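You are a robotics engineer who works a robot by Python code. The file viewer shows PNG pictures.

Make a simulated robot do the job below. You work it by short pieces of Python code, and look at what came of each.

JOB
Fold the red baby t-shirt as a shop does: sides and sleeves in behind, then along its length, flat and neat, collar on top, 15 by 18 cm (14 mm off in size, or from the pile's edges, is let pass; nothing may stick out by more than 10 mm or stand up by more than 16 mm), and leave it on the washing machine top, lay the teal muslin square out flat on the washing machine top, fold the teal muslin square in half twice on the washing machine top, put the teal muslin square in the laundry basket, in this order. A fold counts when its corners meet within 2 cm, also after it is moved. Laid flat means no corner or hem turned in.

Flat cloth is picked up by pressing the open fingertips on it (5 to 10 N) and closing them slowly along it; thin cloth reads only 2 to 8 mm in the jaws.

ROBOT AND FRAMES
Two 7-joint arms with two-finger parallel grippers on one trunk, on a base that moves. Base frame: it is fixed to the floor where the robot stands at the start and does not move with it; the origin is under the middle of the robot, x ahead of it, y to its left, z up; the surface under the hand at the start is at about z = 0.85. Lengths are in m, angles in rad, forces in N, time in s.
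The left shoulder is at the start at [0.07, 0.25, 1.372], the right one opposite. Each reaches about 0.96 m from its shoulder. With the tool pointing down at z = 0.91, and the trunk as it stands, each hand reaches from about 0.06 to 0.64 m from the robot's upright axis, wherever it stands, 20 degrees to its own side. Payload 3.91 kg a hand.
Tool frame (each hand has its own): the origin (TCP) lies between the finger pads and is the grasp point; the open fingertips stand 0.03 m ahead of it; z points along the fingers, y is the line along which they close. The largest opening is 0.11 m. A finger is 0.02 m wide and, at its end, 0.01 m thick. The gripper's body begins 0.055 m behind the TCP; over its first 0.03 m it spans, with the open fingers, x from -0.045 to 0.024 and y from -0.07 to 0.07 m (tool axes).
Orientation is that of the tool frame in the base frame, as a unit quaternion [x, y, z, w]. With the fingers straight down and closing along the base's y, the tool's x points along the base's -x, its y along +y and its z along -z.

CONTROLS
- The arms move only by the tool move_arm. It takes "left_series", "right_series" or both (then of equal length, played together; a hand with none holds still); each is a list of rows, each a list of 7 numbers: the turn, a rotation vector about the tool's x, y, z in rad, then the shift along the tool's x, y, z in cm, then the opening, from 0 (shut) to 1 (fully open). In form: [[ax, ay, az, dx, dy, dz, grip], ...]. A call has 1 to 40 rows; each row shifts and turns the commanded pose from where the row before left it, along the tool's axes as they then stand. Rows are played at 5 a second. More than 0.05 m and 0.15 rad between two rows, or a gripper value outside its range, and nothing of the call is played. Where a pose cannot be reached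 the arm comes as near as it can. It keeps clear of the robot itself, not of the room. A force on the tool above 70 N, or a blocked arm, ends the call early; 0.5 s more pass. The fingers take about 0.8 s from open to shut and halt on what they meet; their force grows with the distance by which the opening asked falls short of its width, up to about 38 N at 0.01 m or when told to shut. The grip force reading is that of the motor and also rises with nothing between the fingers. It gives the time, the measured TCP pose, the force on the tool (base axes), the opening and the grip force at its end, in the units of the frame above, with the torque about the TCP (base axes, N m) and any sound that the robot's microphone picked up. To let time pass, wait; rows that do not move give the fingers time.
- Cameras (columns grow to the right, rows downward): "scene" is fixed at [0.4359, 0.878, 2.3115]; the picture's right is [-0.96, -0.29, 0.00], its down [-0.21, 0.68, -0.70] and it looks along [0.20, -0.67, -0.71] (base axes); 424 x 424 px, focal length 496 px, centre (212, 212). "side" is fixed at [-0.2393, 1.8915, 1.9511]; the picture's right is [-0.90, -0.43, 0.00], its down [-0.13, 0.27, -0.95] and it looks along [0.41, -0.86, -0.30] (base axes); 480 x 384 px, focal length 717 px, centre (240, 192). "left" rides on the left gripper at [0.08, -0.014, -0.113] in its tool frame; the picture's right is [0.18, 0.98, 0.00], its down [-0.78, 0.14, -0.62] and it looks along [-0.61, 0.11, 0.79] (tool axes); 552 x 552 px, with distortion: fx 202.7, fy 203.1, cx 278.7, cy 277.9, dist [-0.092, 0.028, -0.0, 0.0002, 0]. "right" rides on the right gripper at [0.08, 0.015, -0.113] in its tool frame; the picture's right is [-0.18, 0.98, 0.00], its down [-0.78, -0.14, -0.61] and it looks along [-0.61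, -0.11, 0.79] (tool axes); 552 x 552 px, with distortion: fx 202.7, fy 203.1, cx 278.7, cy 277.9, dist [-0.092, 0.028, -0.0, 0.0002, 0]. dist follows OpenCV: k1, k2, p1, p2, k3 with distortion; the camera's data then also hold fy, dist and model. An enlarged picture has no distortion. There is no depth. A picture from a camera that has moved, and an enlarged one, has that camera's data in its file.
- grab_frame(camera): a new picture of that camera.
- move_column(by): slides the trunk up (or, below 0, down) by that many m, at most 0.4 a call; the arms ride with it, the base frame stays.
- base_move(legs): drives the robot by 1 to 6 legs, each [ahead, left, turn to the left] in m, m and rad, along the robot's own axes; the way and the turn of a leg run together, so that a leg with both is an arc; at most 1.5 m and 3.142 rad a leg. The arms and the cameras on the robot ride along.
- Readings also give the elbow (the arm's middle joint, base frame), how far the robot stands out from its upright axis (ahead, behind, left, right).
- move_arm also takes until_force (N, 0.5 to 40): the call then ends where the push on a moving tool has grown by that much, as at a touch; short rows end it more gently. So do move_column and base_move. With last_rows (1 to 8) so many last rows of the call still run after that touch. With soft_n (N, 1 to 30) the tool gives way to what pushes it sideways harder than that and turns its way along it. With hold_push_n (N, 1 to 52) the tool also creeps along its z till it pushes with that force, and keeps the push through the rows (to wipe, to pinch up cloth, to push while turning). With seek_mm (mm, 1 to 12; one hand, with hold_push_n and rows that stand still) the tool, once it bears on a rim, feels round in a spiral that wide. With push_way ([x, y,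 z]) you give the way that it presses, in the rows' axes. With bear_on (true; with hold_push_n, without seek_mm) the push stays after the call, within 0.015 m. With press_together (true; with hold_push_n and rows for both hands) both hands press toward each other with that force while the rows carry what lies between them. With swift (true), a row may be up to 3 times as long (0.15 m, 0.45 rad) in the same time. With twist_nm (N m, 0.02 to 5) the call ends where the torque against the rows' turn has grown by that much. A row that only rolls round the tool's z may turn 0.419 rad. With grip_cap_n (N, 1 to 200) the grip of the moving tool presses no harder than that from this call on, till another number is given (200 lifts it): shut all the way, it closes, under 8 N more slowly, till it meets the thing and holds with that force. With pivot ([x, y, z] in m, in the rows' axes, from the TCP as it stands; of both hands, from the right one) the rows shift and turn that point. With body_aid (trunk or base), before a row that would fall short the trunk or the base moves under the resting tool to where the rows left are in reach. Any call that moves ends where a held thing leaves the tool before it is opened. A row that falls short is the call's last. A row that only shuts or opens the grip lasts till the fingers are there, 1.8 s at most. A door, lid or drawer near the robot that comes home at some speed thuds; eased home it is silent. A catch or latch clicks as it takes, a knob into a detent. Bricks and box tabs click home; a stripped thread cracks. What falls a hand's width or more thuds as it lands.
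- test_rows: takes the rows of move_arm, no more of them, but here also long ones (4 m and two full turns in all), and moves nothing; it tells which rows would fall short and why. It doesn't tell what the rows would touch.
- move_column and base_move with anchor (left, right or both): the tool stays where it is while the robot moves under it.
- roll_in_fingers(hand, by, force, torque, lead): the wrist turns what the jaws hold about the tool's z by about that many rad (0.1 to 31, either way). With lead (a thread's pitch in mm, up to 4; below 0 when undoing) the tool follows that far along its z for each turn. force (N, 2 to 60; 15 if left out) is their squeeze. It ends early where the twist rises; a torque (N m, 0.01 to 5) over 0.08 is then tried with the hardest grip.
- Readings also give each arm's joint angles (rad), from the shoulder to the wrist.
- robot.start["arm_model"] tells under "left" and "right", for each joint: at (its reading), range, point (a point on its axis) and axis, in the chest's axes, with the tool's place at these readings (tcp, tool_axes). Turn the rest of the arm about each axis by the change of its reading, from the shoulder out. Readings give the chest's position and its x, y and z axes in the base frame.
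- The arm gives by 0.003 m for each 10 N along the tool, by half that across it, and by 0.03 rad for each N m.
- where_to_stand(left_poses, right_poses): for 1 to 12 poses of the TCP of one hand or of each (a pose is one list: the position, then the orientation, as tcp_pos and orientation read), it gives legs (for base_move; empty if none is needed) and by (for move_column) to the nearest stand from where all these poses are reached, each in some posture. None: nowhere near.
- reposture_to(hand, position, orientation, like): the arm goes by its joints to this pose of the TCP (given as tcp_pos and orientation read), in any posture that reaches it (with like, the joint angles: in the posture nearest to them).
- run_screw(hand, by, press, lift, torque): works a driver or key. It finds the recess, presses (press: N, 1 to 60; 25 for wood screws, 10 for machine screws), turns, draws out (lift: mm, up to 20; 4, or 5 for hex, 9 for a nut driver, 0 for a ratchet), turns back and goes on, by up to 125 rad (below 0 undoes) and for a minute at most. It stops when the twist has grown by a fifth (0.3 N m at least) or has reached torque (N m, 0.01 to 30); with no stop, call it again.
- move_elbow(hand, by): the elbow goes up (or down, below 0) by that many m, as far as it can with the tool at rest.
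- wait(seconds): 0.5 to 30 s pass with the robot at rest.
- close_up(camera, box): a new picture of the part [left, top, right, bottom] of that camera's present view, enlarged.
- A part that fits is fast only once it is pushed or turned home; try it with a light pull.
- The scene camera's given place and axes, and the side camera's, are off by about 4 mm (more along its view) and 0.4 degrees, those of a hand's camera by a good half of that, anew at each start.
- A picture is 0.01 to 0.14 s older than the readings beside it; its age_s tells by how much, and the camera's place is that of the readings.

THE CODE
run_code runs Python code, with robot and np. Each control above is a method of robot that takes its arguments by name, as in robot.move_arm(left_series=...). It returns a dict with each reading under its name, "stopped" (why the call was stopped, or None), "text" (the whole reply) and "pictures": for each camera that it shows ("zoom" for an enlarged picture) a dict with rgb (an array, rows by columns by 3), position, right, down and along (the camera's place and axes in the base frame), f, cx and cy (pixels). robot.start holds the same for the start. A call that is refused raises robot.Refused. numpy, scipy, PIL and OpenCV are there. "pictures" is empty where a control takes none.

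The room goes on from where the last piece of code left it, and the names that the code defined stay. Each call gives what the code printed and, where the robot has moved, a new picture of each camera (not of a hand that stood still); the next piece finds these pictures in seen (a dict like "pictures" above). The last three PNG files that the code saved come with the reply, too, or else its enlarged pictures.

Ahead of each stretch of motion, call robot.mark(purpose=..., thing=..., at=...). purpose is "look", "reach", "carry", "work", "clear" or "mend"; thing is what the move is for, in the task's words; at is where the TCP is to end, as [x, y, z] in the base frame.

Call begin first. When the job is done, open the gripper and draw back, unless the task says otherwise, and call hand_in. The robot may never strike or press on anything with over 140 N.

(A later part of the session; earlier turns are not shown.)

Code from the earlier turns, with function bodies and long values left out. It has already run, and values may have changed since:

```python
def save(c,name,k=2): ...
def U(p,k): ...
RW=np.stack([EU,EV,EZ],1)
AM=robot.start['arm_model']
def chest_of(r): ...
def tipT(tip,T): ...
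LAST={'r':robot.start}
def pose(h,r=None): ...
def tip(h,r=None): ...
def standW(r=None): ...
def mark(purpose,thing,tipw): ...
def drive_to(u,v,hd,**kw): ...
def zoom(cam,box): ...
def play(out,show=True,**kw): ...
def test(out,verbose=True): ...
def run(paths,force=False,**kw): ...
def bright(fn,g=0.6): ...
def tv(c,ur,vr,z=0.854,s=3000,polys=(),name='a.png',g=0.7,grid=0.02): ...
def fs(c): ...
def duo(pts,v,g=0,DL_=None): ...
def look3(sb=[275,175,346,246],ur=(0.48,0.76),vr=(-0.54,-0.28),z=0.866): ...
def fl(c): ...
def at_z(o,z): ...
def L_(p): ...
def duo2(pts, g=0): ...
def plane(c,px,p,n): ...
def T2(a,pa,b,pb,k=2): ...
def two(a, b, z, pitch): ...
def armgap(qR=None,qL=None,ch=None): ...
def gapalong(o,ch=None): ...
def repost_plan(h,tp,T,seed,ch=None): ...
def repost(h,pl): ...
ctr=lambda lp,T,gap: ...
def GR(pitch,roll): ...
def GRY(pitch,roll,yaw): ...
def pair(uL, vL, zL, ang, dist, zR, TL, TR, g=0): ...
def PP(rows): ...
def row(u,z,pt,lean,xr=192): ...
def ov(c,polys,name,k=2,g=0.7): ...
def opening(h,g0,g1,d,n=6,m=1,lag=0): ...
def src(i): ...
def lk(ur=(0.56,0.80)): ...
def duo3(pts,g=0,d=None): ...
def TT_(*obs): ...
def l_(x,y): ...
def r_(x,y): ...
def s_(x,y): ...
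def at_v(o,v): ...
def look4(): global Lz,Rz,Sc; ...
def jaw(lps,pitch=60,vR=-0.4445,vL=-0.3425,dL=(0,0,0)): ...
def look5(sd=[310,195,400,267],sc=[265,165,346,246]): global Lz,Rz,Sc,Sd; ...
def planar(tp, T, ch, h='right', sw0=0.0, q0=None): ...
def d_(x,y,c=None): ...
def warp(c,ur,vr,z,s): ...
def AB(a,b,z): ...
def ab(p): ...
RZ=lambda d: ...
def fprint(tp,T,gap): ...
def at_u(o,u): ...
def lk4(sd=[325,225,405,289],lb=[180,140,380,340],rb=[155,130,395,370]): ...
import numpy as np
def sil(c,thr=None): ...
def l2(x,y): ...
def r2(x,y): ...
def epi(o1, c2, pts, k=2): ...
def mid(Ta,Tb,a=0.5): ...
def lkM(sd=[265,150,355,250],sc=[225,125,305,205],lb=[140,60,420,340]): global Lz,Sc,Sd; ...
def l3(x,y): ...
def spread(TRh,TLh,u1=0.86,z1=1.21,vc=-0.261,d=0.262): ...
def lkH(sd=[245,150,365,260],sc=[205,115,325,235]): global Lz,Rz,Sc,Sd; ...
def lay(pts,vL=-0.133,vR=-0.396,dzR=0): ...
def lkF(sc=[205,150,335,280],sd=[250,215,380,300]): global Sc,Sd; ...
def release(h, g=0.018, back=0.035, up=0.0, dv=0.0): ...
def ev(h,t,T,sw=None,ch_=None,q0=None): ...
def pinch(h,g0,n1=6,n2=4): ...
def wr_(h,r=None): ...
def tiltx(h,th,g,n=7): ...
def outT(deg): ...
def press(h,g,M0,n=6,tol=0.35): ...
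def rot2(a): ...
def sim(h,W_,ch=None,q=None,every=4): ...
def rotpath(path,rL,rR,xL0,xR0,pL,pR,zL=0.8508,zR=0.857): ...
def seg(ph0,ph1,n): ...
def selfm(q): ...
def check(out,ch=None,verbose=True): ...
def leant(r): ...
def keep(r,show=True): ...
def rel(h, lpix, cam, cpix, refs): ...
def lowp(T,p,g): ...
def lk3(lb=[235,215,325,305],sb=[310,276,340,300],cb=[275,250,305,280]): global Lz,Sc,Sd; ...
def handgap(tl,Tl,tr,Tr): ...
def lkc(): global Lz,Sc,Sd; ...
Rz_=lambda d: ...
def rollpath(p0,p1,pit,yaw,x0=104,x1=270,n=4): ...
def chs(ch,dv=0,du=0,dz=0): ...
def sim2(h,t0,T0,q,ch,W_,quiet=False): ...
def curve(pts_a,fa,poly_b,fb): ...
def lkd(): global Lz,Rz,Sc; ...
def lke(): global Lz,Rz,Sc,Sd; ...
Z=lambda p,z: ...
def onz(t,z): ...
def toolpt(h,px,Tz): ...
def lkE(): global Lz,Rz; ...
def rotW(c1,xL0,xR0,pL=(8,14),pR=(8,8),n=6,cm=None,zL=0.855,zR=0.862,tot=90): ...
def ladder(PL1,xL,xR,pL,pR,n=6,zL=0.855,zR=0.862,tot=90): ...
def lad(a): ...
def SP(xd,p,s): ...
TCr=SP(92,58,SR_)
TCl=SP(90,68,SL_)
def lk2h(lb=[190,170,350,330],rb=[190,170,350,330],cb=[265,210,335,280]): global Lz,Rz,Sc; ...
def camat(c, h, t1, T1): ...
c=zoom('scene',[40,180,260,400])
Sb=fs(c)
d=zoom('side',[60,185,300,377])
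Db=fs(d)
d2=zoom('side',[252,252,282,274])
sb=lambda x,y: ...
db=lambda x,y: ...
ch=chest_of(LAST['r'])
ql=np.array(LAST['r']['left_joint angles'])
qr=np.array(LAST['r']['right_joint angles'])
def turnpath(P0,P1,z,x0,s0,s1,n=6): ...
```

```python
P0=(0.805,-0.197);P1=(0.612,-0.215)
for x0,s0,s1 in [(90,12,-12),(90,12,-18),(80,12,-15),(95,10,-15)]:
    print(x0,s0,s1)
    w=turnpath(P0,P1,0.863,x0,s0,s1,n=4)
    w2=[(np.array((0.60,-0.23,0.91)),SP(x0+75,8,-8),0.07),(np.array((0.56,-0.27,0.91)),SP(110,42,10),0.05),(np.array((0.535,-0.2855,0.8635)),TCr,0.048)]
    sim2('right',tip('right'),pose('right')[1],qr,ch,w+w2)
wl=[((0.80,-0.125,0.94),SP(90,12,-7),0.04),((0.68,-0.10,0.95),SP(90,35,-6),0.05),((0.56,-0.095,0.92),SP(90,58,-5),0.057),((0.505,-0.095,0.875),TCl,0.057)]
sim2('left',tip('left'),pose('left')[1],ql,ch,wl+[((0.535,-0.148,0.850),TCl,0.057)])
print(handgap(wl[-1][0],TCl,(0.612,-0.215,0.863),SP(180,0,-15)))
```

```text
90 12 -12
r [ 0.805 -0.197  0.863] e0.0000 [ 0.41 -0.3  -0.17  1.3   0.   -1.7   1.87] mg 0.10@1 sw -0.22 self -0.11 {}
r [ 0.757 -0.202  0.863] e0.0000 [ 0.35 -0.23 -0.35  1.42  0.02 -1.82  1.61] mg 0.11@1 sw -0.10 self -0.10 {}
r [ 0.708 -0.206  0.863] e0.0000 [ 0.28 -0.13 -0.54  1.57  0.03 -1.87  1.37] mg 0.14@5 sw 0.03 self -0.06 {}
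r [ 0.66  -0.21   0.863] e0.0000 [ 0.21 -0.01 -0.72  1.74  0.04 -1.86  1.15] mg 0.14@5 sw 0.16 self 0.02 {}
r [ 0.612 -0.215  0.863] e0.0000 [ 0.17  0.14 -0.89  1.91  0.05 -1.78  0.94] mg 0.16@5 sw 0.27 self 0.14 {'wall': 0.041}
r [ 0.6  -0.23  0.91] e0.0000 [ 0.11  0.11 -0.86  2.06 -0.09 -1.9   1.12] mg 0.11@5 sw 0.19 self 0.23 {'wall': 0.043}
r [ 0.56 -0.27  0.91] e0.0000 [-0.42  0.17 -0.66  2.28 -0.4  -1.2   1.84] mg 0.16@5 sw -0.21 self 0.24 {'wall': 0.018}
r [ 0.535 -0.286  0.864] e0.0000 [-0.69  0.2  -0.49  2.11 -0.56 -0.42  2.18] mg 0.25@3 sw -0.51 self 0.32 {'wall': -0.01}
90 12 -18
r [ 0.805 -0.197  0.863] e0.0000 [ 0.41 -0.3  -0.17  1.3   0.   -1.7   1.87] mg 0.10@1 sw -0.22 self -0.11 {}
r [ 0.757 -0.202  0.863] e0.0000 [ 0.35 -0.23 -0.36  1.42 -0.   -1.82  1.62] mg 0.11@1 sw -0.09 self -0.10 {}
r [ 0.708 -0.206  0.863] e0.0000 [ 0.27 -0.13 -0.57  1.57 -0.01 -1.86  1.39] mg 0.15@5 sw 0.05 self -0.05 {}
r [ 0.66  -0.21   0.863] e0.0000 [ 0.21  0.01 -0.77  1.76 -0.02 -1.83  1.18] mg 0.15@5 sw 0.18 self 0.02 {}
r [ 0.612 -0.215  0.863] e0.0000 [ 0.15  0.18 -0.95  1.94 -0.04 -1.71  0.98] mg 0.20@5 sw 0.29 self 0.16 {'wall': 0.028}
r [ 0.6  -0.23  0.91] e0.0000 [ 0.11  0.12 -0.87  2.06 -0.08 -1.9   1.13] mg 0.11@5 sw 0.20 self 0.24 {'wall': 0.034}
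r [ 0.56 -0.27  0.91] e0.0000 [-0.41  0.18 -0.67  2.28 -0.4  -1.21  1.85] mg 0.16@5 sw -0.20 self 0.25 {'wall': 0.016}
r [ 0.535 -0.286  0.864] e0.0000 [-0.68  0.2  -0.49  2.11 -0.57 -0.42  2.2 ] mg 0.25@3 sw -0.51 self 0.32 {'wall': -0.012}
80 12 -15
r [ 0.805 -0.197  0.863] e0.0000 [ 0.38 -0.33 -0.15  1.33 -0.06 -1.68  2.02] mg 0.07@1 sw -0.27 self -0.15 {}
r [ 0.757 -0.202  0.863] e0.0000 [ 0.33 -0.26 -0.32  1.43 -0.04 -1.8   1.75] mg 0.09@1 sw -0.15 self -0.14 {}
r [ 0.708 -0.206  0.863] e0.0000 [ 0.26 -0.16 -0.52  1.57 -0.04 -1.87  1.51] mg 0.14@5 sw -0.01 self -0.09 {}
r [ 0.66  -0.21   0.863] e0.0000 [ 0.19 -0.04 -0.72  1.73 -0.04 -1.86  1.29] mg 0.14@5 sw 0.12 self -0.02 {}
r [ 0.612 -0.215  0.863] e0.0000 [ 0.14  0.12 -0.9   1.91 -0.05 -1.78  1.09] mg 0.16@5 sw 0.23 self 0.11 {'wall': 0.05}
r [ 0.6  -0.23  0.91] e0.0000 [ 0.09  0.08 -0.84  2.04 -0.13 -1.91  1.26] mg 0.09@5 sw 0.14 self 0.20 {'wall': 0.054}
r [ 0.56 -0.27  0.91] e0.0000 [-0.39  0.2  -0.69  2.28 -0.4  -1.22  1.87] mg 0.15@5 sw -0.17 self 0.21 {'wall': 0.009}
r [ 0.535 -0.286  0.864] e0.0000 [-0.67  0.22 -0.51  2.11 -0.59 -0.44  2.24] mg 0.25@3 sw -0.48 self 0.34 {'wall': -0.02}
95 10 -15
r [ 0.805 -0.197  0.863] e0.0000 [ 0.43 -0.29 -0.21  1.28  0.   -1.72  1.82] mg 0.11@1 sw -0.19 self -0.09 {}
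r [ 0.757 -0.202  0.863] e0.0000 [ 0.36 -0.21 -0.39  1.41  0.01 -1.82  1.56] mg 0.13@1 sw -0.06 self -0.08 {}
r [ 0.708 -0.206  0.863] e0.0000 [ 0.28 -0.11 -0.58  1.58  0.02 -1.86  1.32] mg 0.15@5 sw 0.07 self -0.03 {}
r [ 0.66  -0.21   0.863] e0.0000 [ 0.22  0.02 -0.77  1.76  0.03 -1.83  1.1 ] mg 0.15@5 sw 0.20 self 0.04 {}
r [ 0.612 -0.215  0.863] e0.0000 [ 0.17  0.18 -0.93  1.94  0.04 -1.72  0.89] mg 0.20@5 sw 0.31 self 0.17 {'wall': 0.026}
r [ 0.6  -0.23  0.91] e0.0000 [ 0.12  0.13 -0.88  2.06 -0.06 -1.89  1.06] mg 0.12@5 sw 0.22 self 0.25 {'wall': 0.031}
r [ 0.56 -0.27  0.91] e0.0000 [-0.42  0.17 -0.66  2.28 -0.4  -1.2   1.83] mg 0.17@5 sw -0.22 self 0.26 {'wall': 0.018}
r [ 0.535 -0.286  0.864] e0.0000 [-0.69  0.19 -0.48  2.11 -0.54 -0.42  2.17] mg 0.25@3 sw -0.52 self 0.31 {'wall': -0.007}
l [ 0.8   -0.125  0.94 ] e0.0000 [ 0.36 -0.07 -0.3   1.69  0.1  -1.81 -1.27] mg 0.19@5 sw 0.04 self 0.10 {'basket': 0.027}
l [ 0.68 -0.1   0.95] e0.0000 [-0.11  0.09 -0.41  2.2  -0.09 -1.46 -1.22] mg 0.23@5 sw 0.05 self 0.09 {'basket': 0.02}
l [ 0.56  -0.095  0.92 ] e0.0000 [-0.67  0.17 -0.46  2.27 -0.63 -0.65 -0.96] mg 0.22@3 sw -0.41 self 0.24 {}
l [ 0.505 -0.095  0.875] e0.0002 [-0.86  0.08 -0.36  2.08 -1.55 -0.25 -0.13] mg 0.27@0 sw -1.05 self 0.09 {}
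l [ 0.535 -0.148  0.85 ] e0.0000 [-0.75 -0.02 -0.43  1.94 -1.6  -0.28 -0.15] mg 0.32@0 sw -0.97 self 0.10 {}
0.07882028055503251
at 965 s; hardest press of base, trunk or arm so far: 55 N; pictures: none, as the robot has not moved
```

```python
DV=0.10;c2=chs(ch,dv=DV)
P0=(0.805,-0.197);P1=(0.612,-0.145)
for x0,s0,s1 in [(92,10,-15)]:
    w=turnpath(P0,P1,0.863,x0,s0,s1,n=4)
    w0=[(np.array((0.805,-0.197-DV,0.885)),w[0][1],0.09,ch),(np.array((0.805,-0.197,0.885)),w[0][1],0.09,c2)]
    w2=[(np.array((0.60,-0.16,0.91)),SP(x0+75,10,-8),0.07),(np.array((0.56,-0.20,0.91)),SP(110,42,10),0.05),(np.array((0.535,-0.2155,0.8635)),TCr,0.048),(np.array((0.568,-0.207,0.862)),TCr,0.0)]
    qr2=sim2('right',tip('right'),pose('right')[1],qr,ch,w0+w+w2)
wl=[((0.80,-0.15,0.94),SP(90,12,-7),0.04),((0.68,-0.14,0.95),SP(90,35,-6),0.05),((0.56,-0.13,0.92),SP(90,58,-5),0.057),((0.515,-0.13,0.88),SP(90,64,-5),0.057)]
ql2=sim2('left',tip('left'),pose('left')[1],ql,ch,wl+[((0.515,-0.13+DV,0.88),SP(90,64,-5),0.057,c2),((0.535,-0.078,0.850),TCl,0.057),((0.566,-0.078,0.859),TCl,0.0)])
print(handgap((0.515,-0.03,0.88),SP(90,64,-5),(0.612,-0.145,0.863),SP(182,0,-15)))
c=zoom('scene',[170,230,350,410]);Sq=fs(c);tv(Sq,(0.40,0.70),(-0.15,0.65),z=0.85,s=1400,name='a.png')
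d=zoom('side',[170,260,330,384]);save(d,'b.png',2);Dq=fs(d);save(c,'c.png',2)
```

```text
r [ 0.805 -0.297  0.885] e0.0000 [ 0.39 -0.17 -0.12  1.46  0.06 -1.84  1.75] mg 0.16@5 sw -0.12 self 0.01 {}
r [ 0.805 -0.197  0.885] e0.0000 [ 0.39 -0.17 -0.12  1.46  0.06 -1.84  1.75] mg 0.16@5 sw -0.12 self 0.01 {}
r [ 0.805 -0.197  0.863] e0.0000 [ 0.38 -0.17 -0.12  1.42  0.06 -1.79  1.74] mg 0.19@5 sw -0.12 self 0.01 {}
r [ 0.757 -0.184  0.863] e0.0000 [ 0.31 -0.1  -0.31  1.53  0.07 -1.86  1.51] mg 0.14@5 sw -0.00 self 0.02 {}
r [ 0.708 -0.171  0.863] e0.0000 [ 0.24 -0.02 -0.51  1.68  0.06 -1.88  1.29] mg 0.13@5 sw 0.12 self 0.05 {}
r [ 0.66  -0.158  0.863] e0.0000 [ 0.18  0.09 -0.7   1.83  0.05 -1.84  1.09] mg 0.13@5 sw 0.23 self 0.12 {}
r [ 0.612 -0.145  0.863] e0.0000 [ 0.13  0.22 -0.88  1.98  0.04 -1.72  0.9 ] mg 0.19@5 sw 0.32 self 0.24 {}
r [ 0.6  -0.16  0.91] e0.0000 [ 0.08  0.18 -0.83  2.12 -0.08 -1.85  1.08] mg 0.15@5 sw 0.23 self 0.30 {}
r [ 0.56 -0.2   0.91] e0.0000 [-0.46  0.2  -0.58  2.31 -0.33 -1.17  1.78] mg 0.20@3 sw -0.17 self 0.31 {}
r [ 0.535 -0.216  0.864] e0.0000 [-0.72  0.22 -0.4   2.13 -0.4  -0.37  2.06] mg 0.22@3 sw -0.42 self 0.34 {}
r [ 0.568 -0.207  0.862] e0.0000 [-0.62  0.21 -0.43  2.1  -0.36 -0.44  2.05] mg 0.40@3 sw -0.25 self 0.33 {}
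l [ 0.8  -0.15  0.94] e0.0000 [ 0.36 -0.1  -0.33  1.66  0.08 -1.8  -1.24] mg 0.20@5 sw 0.02 self 0.07 {'basket': 0.051}
l [ 0.68 -0.14  0.95] e0.0000 [-0.08  0.05 -0.51  2.17 -0.17 -1.48 -1.15] mg 0.23@5 sw 0.01 self 0.05 {'basket': 0.05}
l [ 0.56 -0.13  0.92] e0.0000 [-0.59  0.2  -0.6   2.23 -0.77 -0.76 -0.8 ] mg 0.26@3 sw -0.41 self 0.20 {}
l [ 0.515 -0.13   0.88 ] e0.0000 [-0.77  0.13 -0.52  2.1  -1.22 -0.45 -0.45] mg 0.31@3 sw -0.86 self 0.25 {}
l [ 0.515 -0.03   0.88 ] e0.0000 [-0.77  0.13 -0.52  2.1  -1.22 -0.45 -0.45] mg 0.38@0 sw -0.86 self 0.25 {}
l [ 0.535 -0.078  0.85 ] e0.0000 [-0.68  0.04 -0.57  1.91 -1.57 -0.45 -0.15] mg 0.39@0 sw -0.86 self 0.16 {}
l [ 0.566 -0.078  0.859] e0.0000 [-0.62  0.02 -0.55  1.92 -1.4  -0.44 -0.32] mg 0.42@1 sw -0.73 self 0.14 {}
0.06989462235703439
at 965 s; hardest press of base, trunk or arm so far: 55 N; pictures: a.png, b.png, c.png
```

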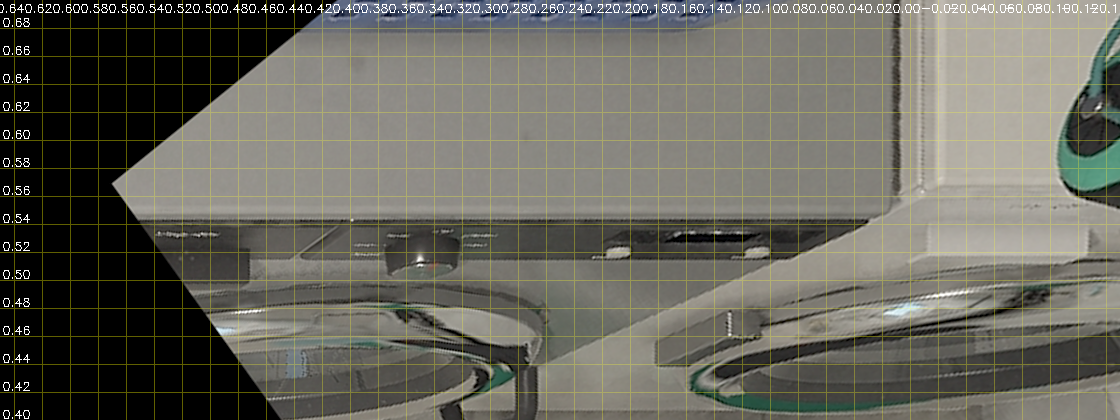

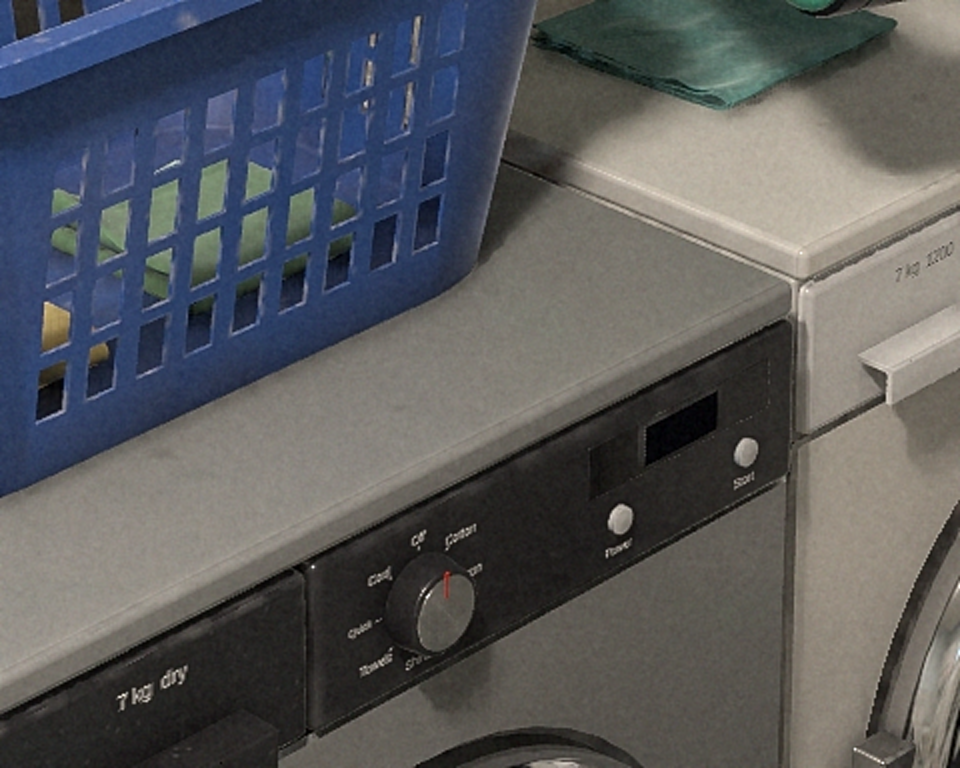

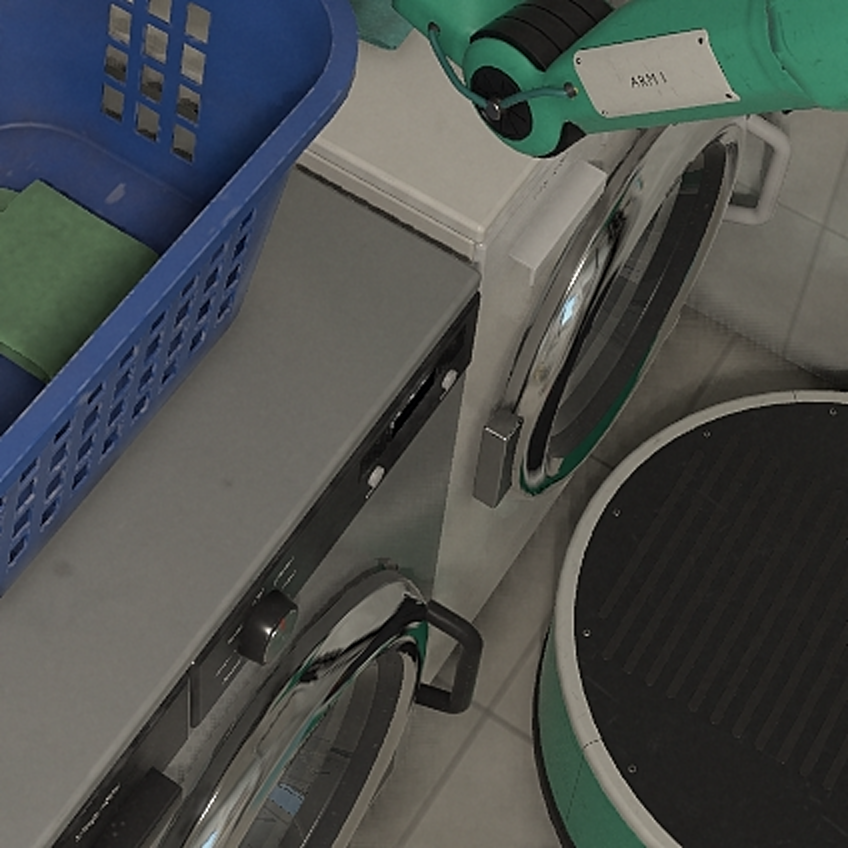

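```python
mark('reach','folded teal muslin square',(0.805,-0.197,0.90))
T0r=SP(92,0,10);tr0=tip('right');Tr0=pose('right')[1]
wr=[(tr0+(np.array((0.805,-0.297,0.905))-tr0)*a,mid(Tr0,T0r,a),0.032+(0.09-0.032)*a) for a in (0.25,0.55,0.85,1)]
r=run({'left':wl,'right':wr},step=0.035)
s=standW();print(s)
r=keep(drive_to(s[0],s[1]+DV,s[2]))
Rz=zoom('right',[130,60,430,360]);save(Rz,'b.png',2);bright('b.png',0.5)
```

```text
chk left 14 err 0.0000 marg [0.39 0.26 1.95 0.24 1.64 0.19 1.74] end sw -0.83 {'basket': 0.051}
 chk right 14 err 0.0000 marg [1.56 0.23 2.45 1.02 2.66 0.12 1.24] end sw -0.12 {}
  chest margin left 0.06 (start 0.13)
  chest margin right 0.02 (start 0.11)
t 968.6 stopped None stand [ 0.2101 -0.2248  0.0236  1.3684]
  left tip [ 0.5157 -0.1299  0.8783] z [ 0.9  -0.08 -0.44] x [ 0.08  1.   -0.04] F [0.4 0.3 0.4] gap 0.0554 gf 0.1
     q [-0.78  0.11 -0.5   2.09 -1.23 -0.43 -0.46] elb [0.002 0.056 1.074] sw -0.88 {}
  right tip [ 0.8051 -0.2973  0.9042] z [-0.    0.18 -0.98] x [-0.04  0.98  0.18] F [-0.1  0.9  0. ] gap 0.0902 gf 0.0
     q [ 0.4  -0.17 -0.13  1.5   0.08 -1.89  1.76] elb [ 0.456 -0.398  1.014] sw -0.11 {}
[ 0.2101 -0.2248  0.0236  1.3684]
t 970.4 stopped None stand [ 0.2071 -0.1161  0.0226  1.3685]
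  left tip [ 0.5159 -0.0303  0.879 ] z [ 0.9  -0.08 -0.43] x [ 0.08  1.   -0.03] F [ 0.5 -0.3  0.4] gap 0.0554 gf 0.0
     q [-0.79  0.11 -0.5   2.09 -1.24 -0.42 -0.45] elb [0.    0.155 1.075] sw -0.89 {}
  right tip [ 0.8051 -0.1979  0.905 ] z [-0.01  0.17 -0.98] x [-0.04  0.98  0.17] F [-0.6  0.4  0.3] gap 0.0902 gf 0.0
     q [ 0.4  -0.17 -0.13  1.5   0.08 -1.89  1.76] elb [ 0.456 -0.299  1.014] sw -0.11 {}
at 970 s; hardest press of base, trunk or arm so far: 55 N; pictures: scene, right, left, side, b.png
```

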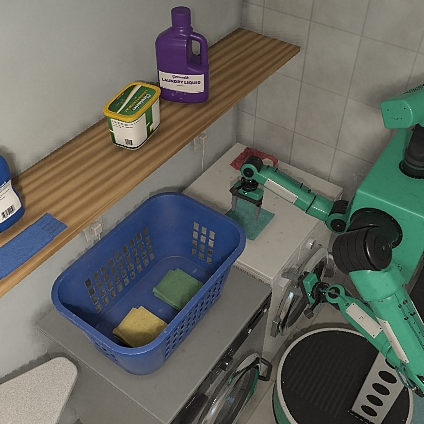

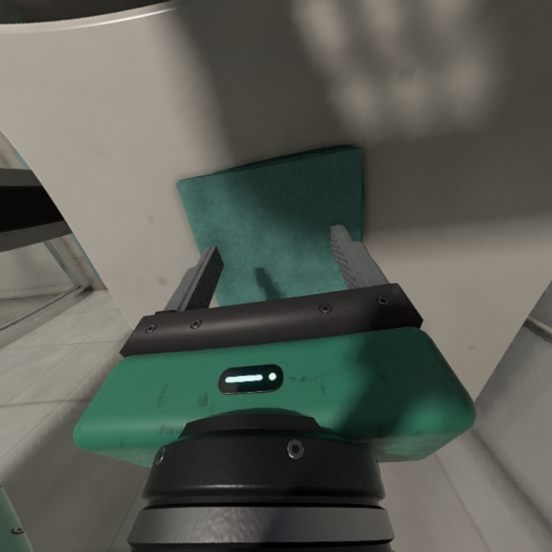

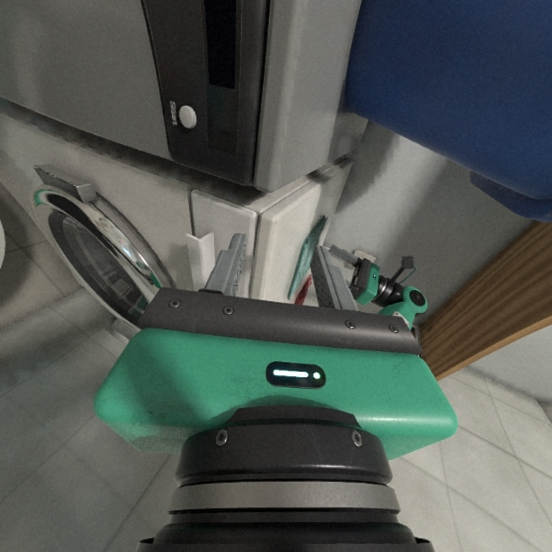

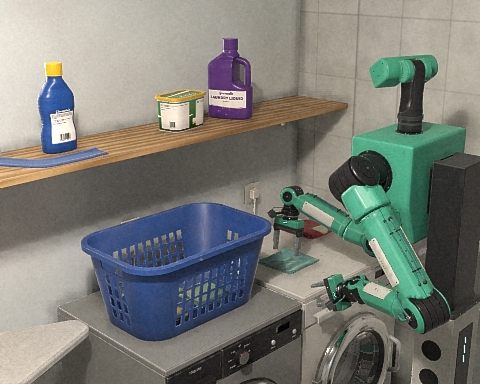

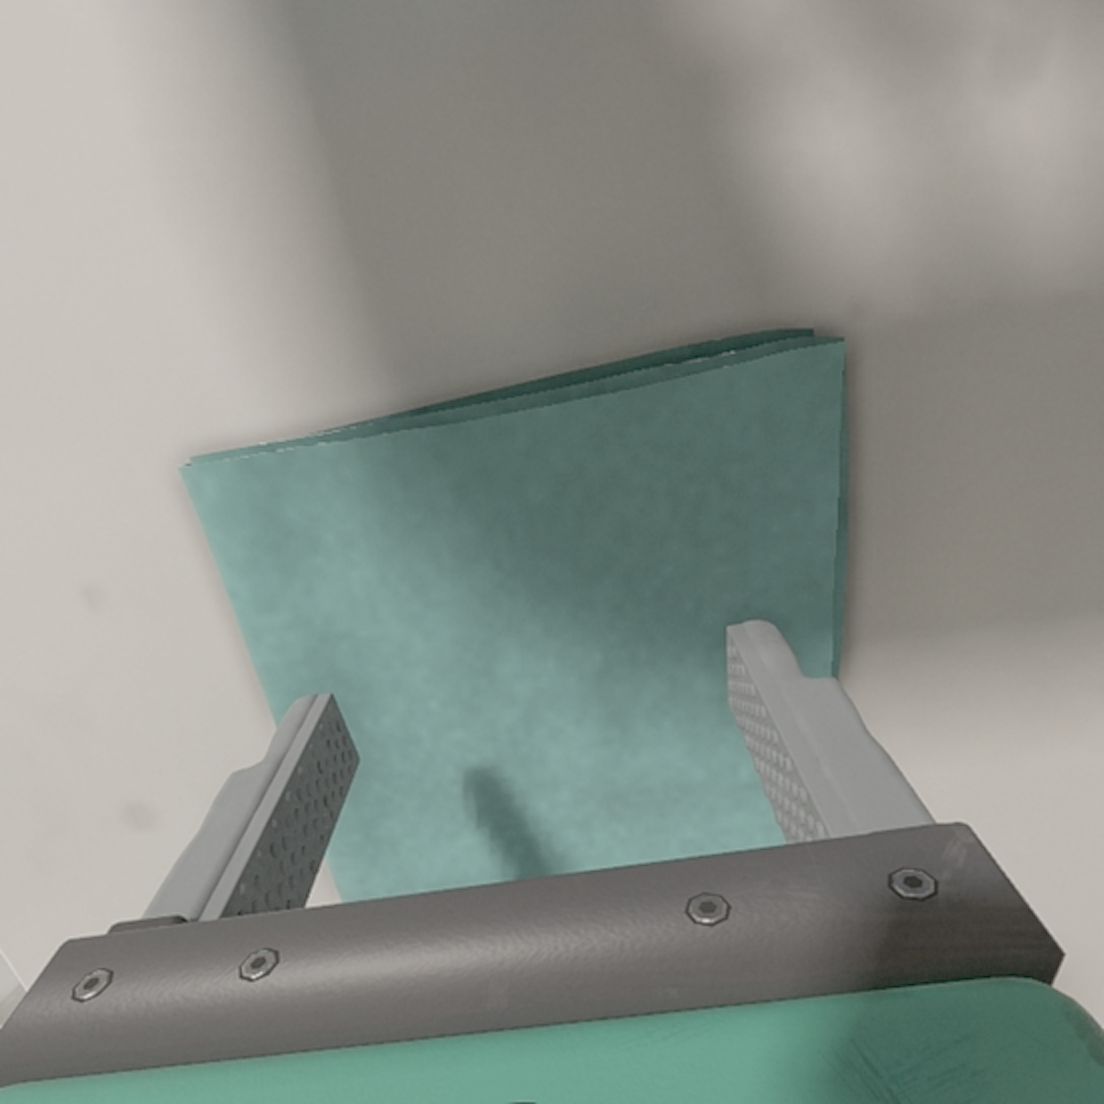

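```python
print(LAST['r']['text'][:1800])
print([ (nm,onz(r2(*p),z).round(4)) for nm,p,z in [('NL',(180,466),0.862),('FL3',(845,338),0.860),('FL1',(813,328),0.857)]])
c2_=zoom('scene',[200,140,345,285]);Sc=fs(c2_);tv(Sc,(0.52,0.96),(-0.46,0.02),z=0.859,s=2200,name='c.png');
```

```text
t: 970.4
left_tcp_pos: [0.4533, -0.1855, 0.892]
left_orientation: [0.702, 0.472, 0.28, 0.453]
left_wrist_force: [0.4, -0.5, 0.4]
left_moment: [0.03, 0.04, 0.01]
left_finger_gap: 0.0554
left_grip_force: 0.0
left_joint angles: [-0.787, 0.106, -0.496, 2.093, -1.241, -0.417, -0.447]
left_elbow: [0.0508, 0.1461, 1.0751]
right_tcp_pos: [0.6954, -0.4542, 0.9345]
right_orientation: [0.8, 0.594, 0.069, -0.053]
right_wrist_force: [-0.4, 0.6, 0.3]
right_moment: [-0.09, -0.05, -0.01]
right_finger_gap: 0.0902
right_grip_force: 0.0
right_joint angles: [0.405, -0.166, -0.127, 1.499, 0.075, -1.894, 1.763]
right_elbow: [0.334, -0.4312, 1.0139]
trunk travel left (down, up): [-0.804, 0.136]
robot x, y, heading: [0.158, -0.1772, -0.309]
stands out: [0.66, 0.29, 0.36, 0.32]
chest position: [0.1588, -0.1852, 1.3685]
chest axes: [[0.9533, -0.3019, -0.0017], [0.3019, 0.9533, 0.0002], [0.0016, -0.0007, 1.0]]
hardest press of base, trunk or arm so far: 55 N
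stops so far: 5
[('NL', array([ 0.7161, -0.1365,  0.862 ])), ('FL3', array([ 0.885 , -0.1321,  0.86  ])), ('FL1', array([ 0.8783, -0.1288,  0.857 ]))]
at 970 s; hardest press of base, trunk or arm so far: 55 N; pictures: c.png
```

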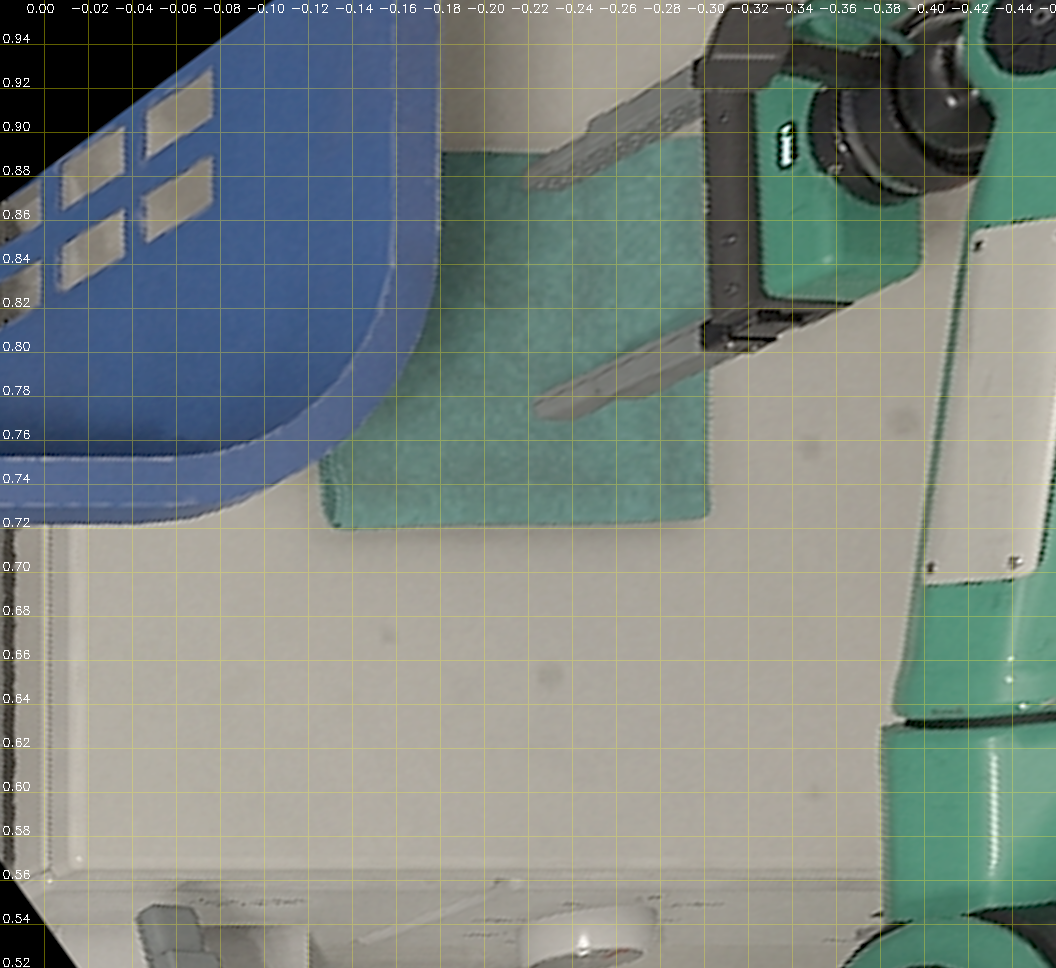

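```python
mark('work','folded teal muslin square, turn to the front edge',(0.805,-0.198,0.862))
M0=np.array(LAST['r']['right_moment']);F0=np.array(LAST['r']['right_wrist_force'])
r=run({'right':[((0.805,-0.198,0.874),T0r,0.09)]},step=0.015)
r=run({'right':[((0.805,-0.198,0.857),T0r,0.09)]},step=0.003,ease=0,until_force=5)
M=RW.T@(np.array(r['right_moment'])-M0);F=RW.T@(np.array(r['right_wrist_force'])-F0);print(M.round(3),F.round(1),'cop u offset',-M[1]/F[2])
Rz=zoom('right',[130,60,430,360]);save(Rz,'b.png',2);bright('b.png',0.5)
d=zoom('side',[250,230,330,290]);save(d,'c.png',2);bright('c.png',0.6)
```

```text
chk right 3 err 0.0000 marg [1.54 0.24 2.44 1.05 2.79 0.14 1.24] end sw -0.11 {}
  chest margin right 0.03 (start 0.02)
t 971.5 stopped None stand [ 0.207  -0.1162  0.0226  1.3685]
  left tip [ 0.5157 -0.0303  0.8791] z [ 0.9  -0.08 -0.43] x [ 0.08  1.   -0.04] F [ 0.3 -0.1  0.1] gap 0.0554 gf 0.1
     q [-0.79  0.11 -0.5   2.09 -1.24 -0.42 -0.45] elb [0.    0.155 1.075] sw -0.89 {}
  right tip [ 0.8051 -0.1973  0.8748] z [-0.01  0.17 -0.98] x [-0.04  0.98  0.17] F [-0.3  0.5  0.2] gap 0.0902 gf 0.1
     q [ 0.39 -0.16 -0.12  1.44  0.07 -1.82  1.75] elb [ 0.449 -0.3    1.011] sw -0.11 {}
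 chk right 6 err 0.0000 marg [1.53 0.24 2.44 1.09 2.79 0.2  1.25] end sw -0.11 {}
  chest margin right 0.02 (start 0.02)
t 973.3 stopped stopped in row 6 (right hand): the force on the tool changed by as much as was asked; the commanded pose now lies on the row's line, as far along as the tool got stand [ 0.2071 -0.1162  0.0226  1.3684]
  left tip [ 0.5159 -0.0302  0.879 ] z [ 0.9  -0.08 -0.43] x [ 0.08  1.   -0.04] F [ 0.1 -0.4  0.1] gap 0.0554 gf 0.0
     q [-0.79  0.11 -0.5   2.09 -1.24 -0.42 -0.45] elb [0.002 0.155 1.075] sw -0.88 {}
  right tip [ 0.806  -0.1983  0.8616] z [-0.    0.17 -0.98] x [-0.04  0.98  0.17] F [-0.4  1.2  1.8] gap 0.0902 gf 0.0
     q [ 0.38 -0.16 -0.12  1.42  0.07 -1.78  1.74] elb [ 0.446 -0.301  1.009] sw -0.12 {'top': 0.08}
[-0.031 -0.032  0.03 ] [0.2 0.8 1.5] cop u offset 0.021288731793515075
at 973 s; hardest press of base, trunk or arm so far: 55 N; pictures: scene, right, side, b.png, c.png
```

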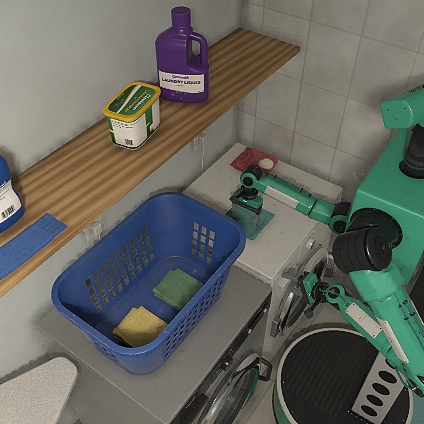

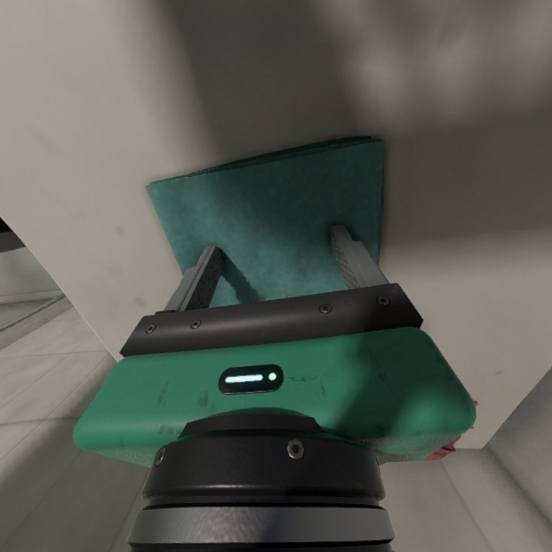

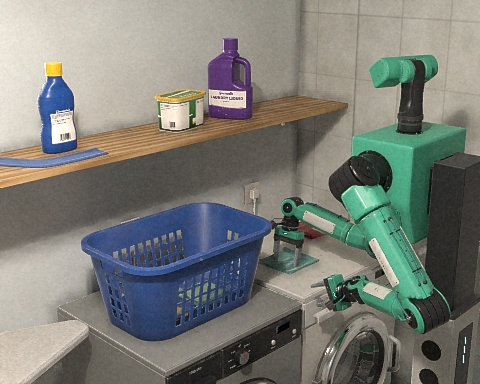

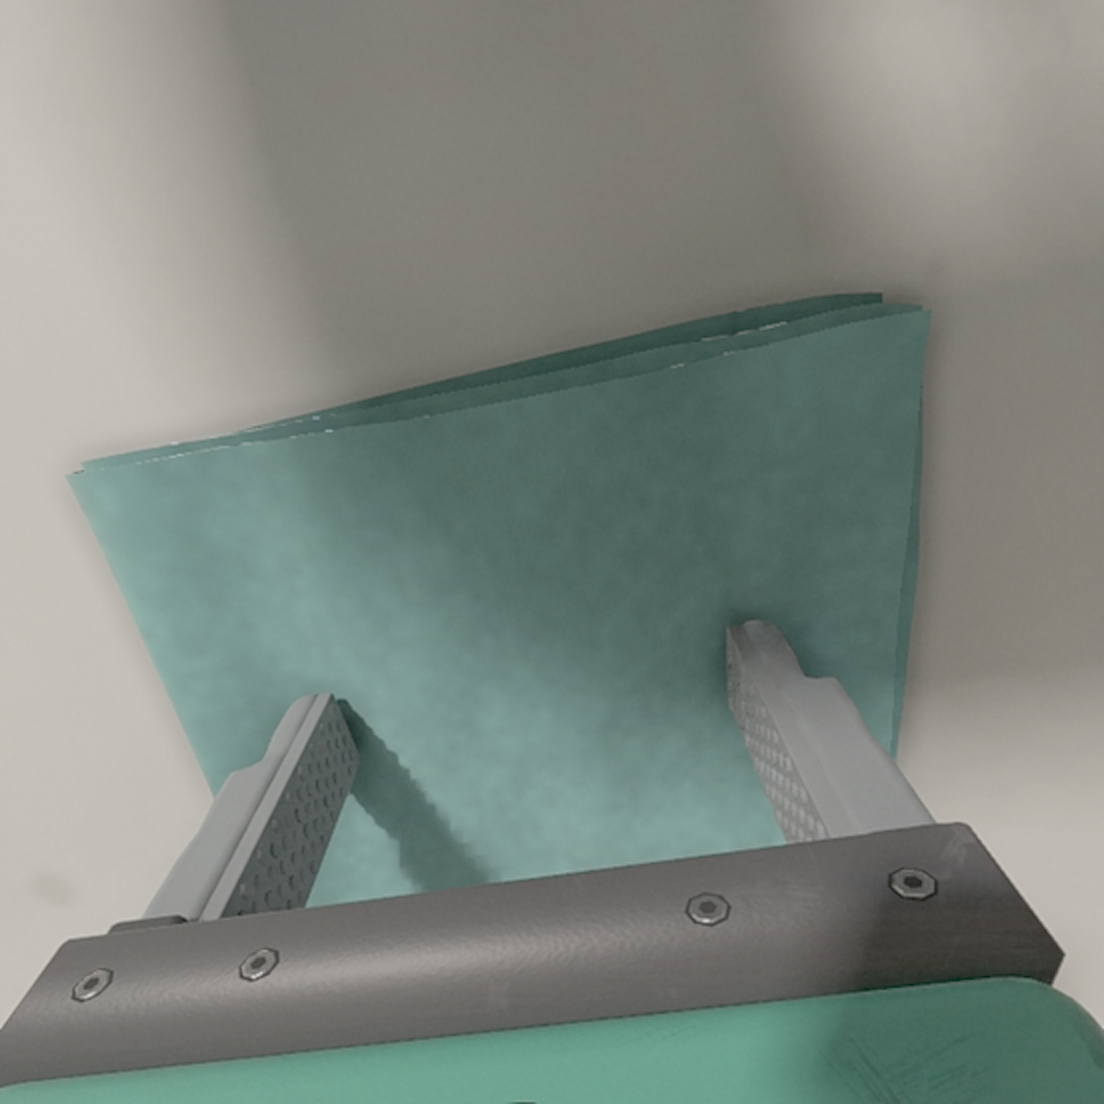

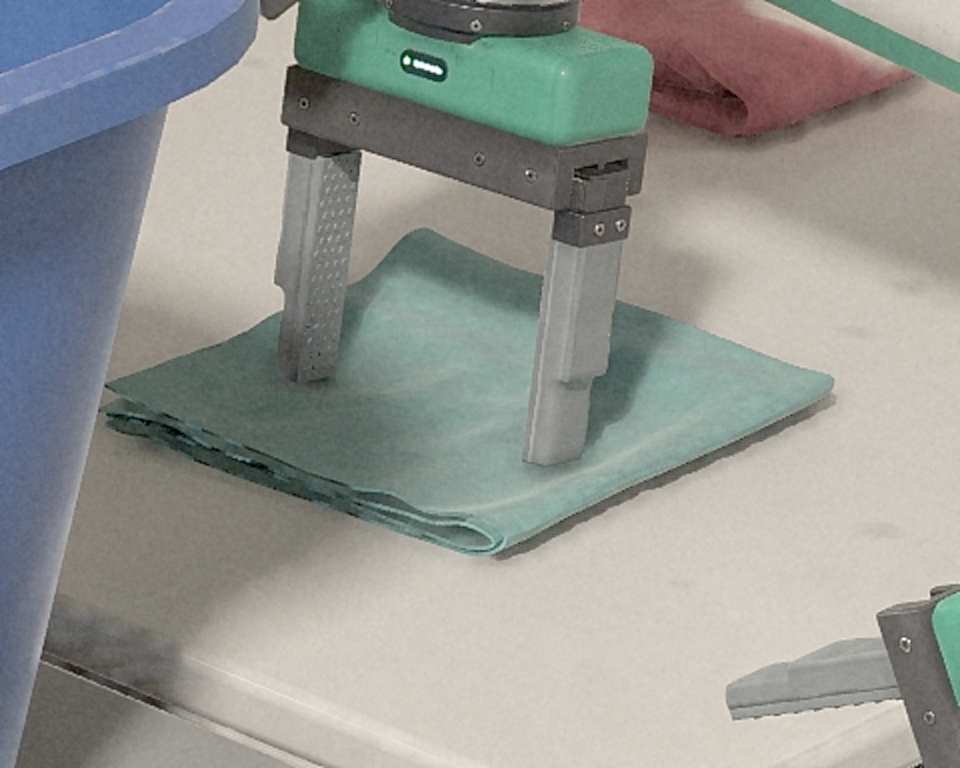

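```python
P0=np.array((0.805,-0.198));P1=np.array((0.615,-0.143))
def tp(a,z):
    s=10-25*a
    return (np.array((*(P0+(P1-P0)*a),z+0.01*abs(np.sin(np.radians(s))))),SP(92+89*a,0,s),0.09)
zb=tip('right')[2]-0.0017-0.001
seq=[tp(0,zb)]*3+[tp(a,zb) for a in 0.33*(lambda x:0.5*x+0.5*(3*x**2-2*x**3))(np.arange(1,9)/8)]
o={'right':[(tipT(t,T),T,g) for t,T,g in seq]}
if check(o) and test(o,False): r=play(o,hold_push_n=8,bear_on=True)
M=RW.T@(np.array(r['right_moment'])-M0);F=RW.T@(np.array(r['right_wrist_force'])-F0);print(M.round(3),F.round(1))
Tn=pose('right')[1];print('tool M',(Tn.T@M).round(3),'tool F',(Tn.T@F).round(1))
Rz=zoom('right',[130,60,430,360]);save(Rz,'b.png',2);bright('b.png',0.5)
d=zoom('side',[260,235,340,295]);save(d,'c.png',2);bright('c.png',0.6)
```

```text
chk right 11 err 0.0000 marg [1.45 0.24 2.2  0.96 2.79 0.14 1.26] end sw 0.04 {}
  chest margin right 0.02 (start 0.02)
t 976.0 stopped None stand [ 0.2071 -0.1162  0.0226  1.3683]
  left tip [ 0.5155 -0.0303  0.8791] z [ 0.9  -0.08 -0.43] x [ 0.08  1.   -0.04] F [ 0.7 -0.2  0. ] gap 0.0554 gf 0.0
     q [-0.78  0.11 -0.5   2.09 -1.24 -0.42 -0.45] elb [0.002 0.155 1.074] sw -0.88 {}
  right tip [ 0.743  -0.1783  0.8596] z [-0.    0.03 -1.  ] x [-0.51  0.86  0.03] F [ 1.4 -0.1  7.6] gap 0.0902 gf 0.1
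     q [ 0.28 -0.09 -0.36  1.57  0.05 -1.86  1.45] elb [ 0.412 -0.325  0.992] sw 0.03 {}
[ 0.119 -0.223 -0.03 ] [ 2.  -0.6  7.3]
tool M [-0.254 -0.012  0.023] tool F [-1.3  1.5 -7.3]
at 976 s; hardest press of base, trunk or arm so far: 55 N; pictures: scene, right, side, b.png, c.png
```

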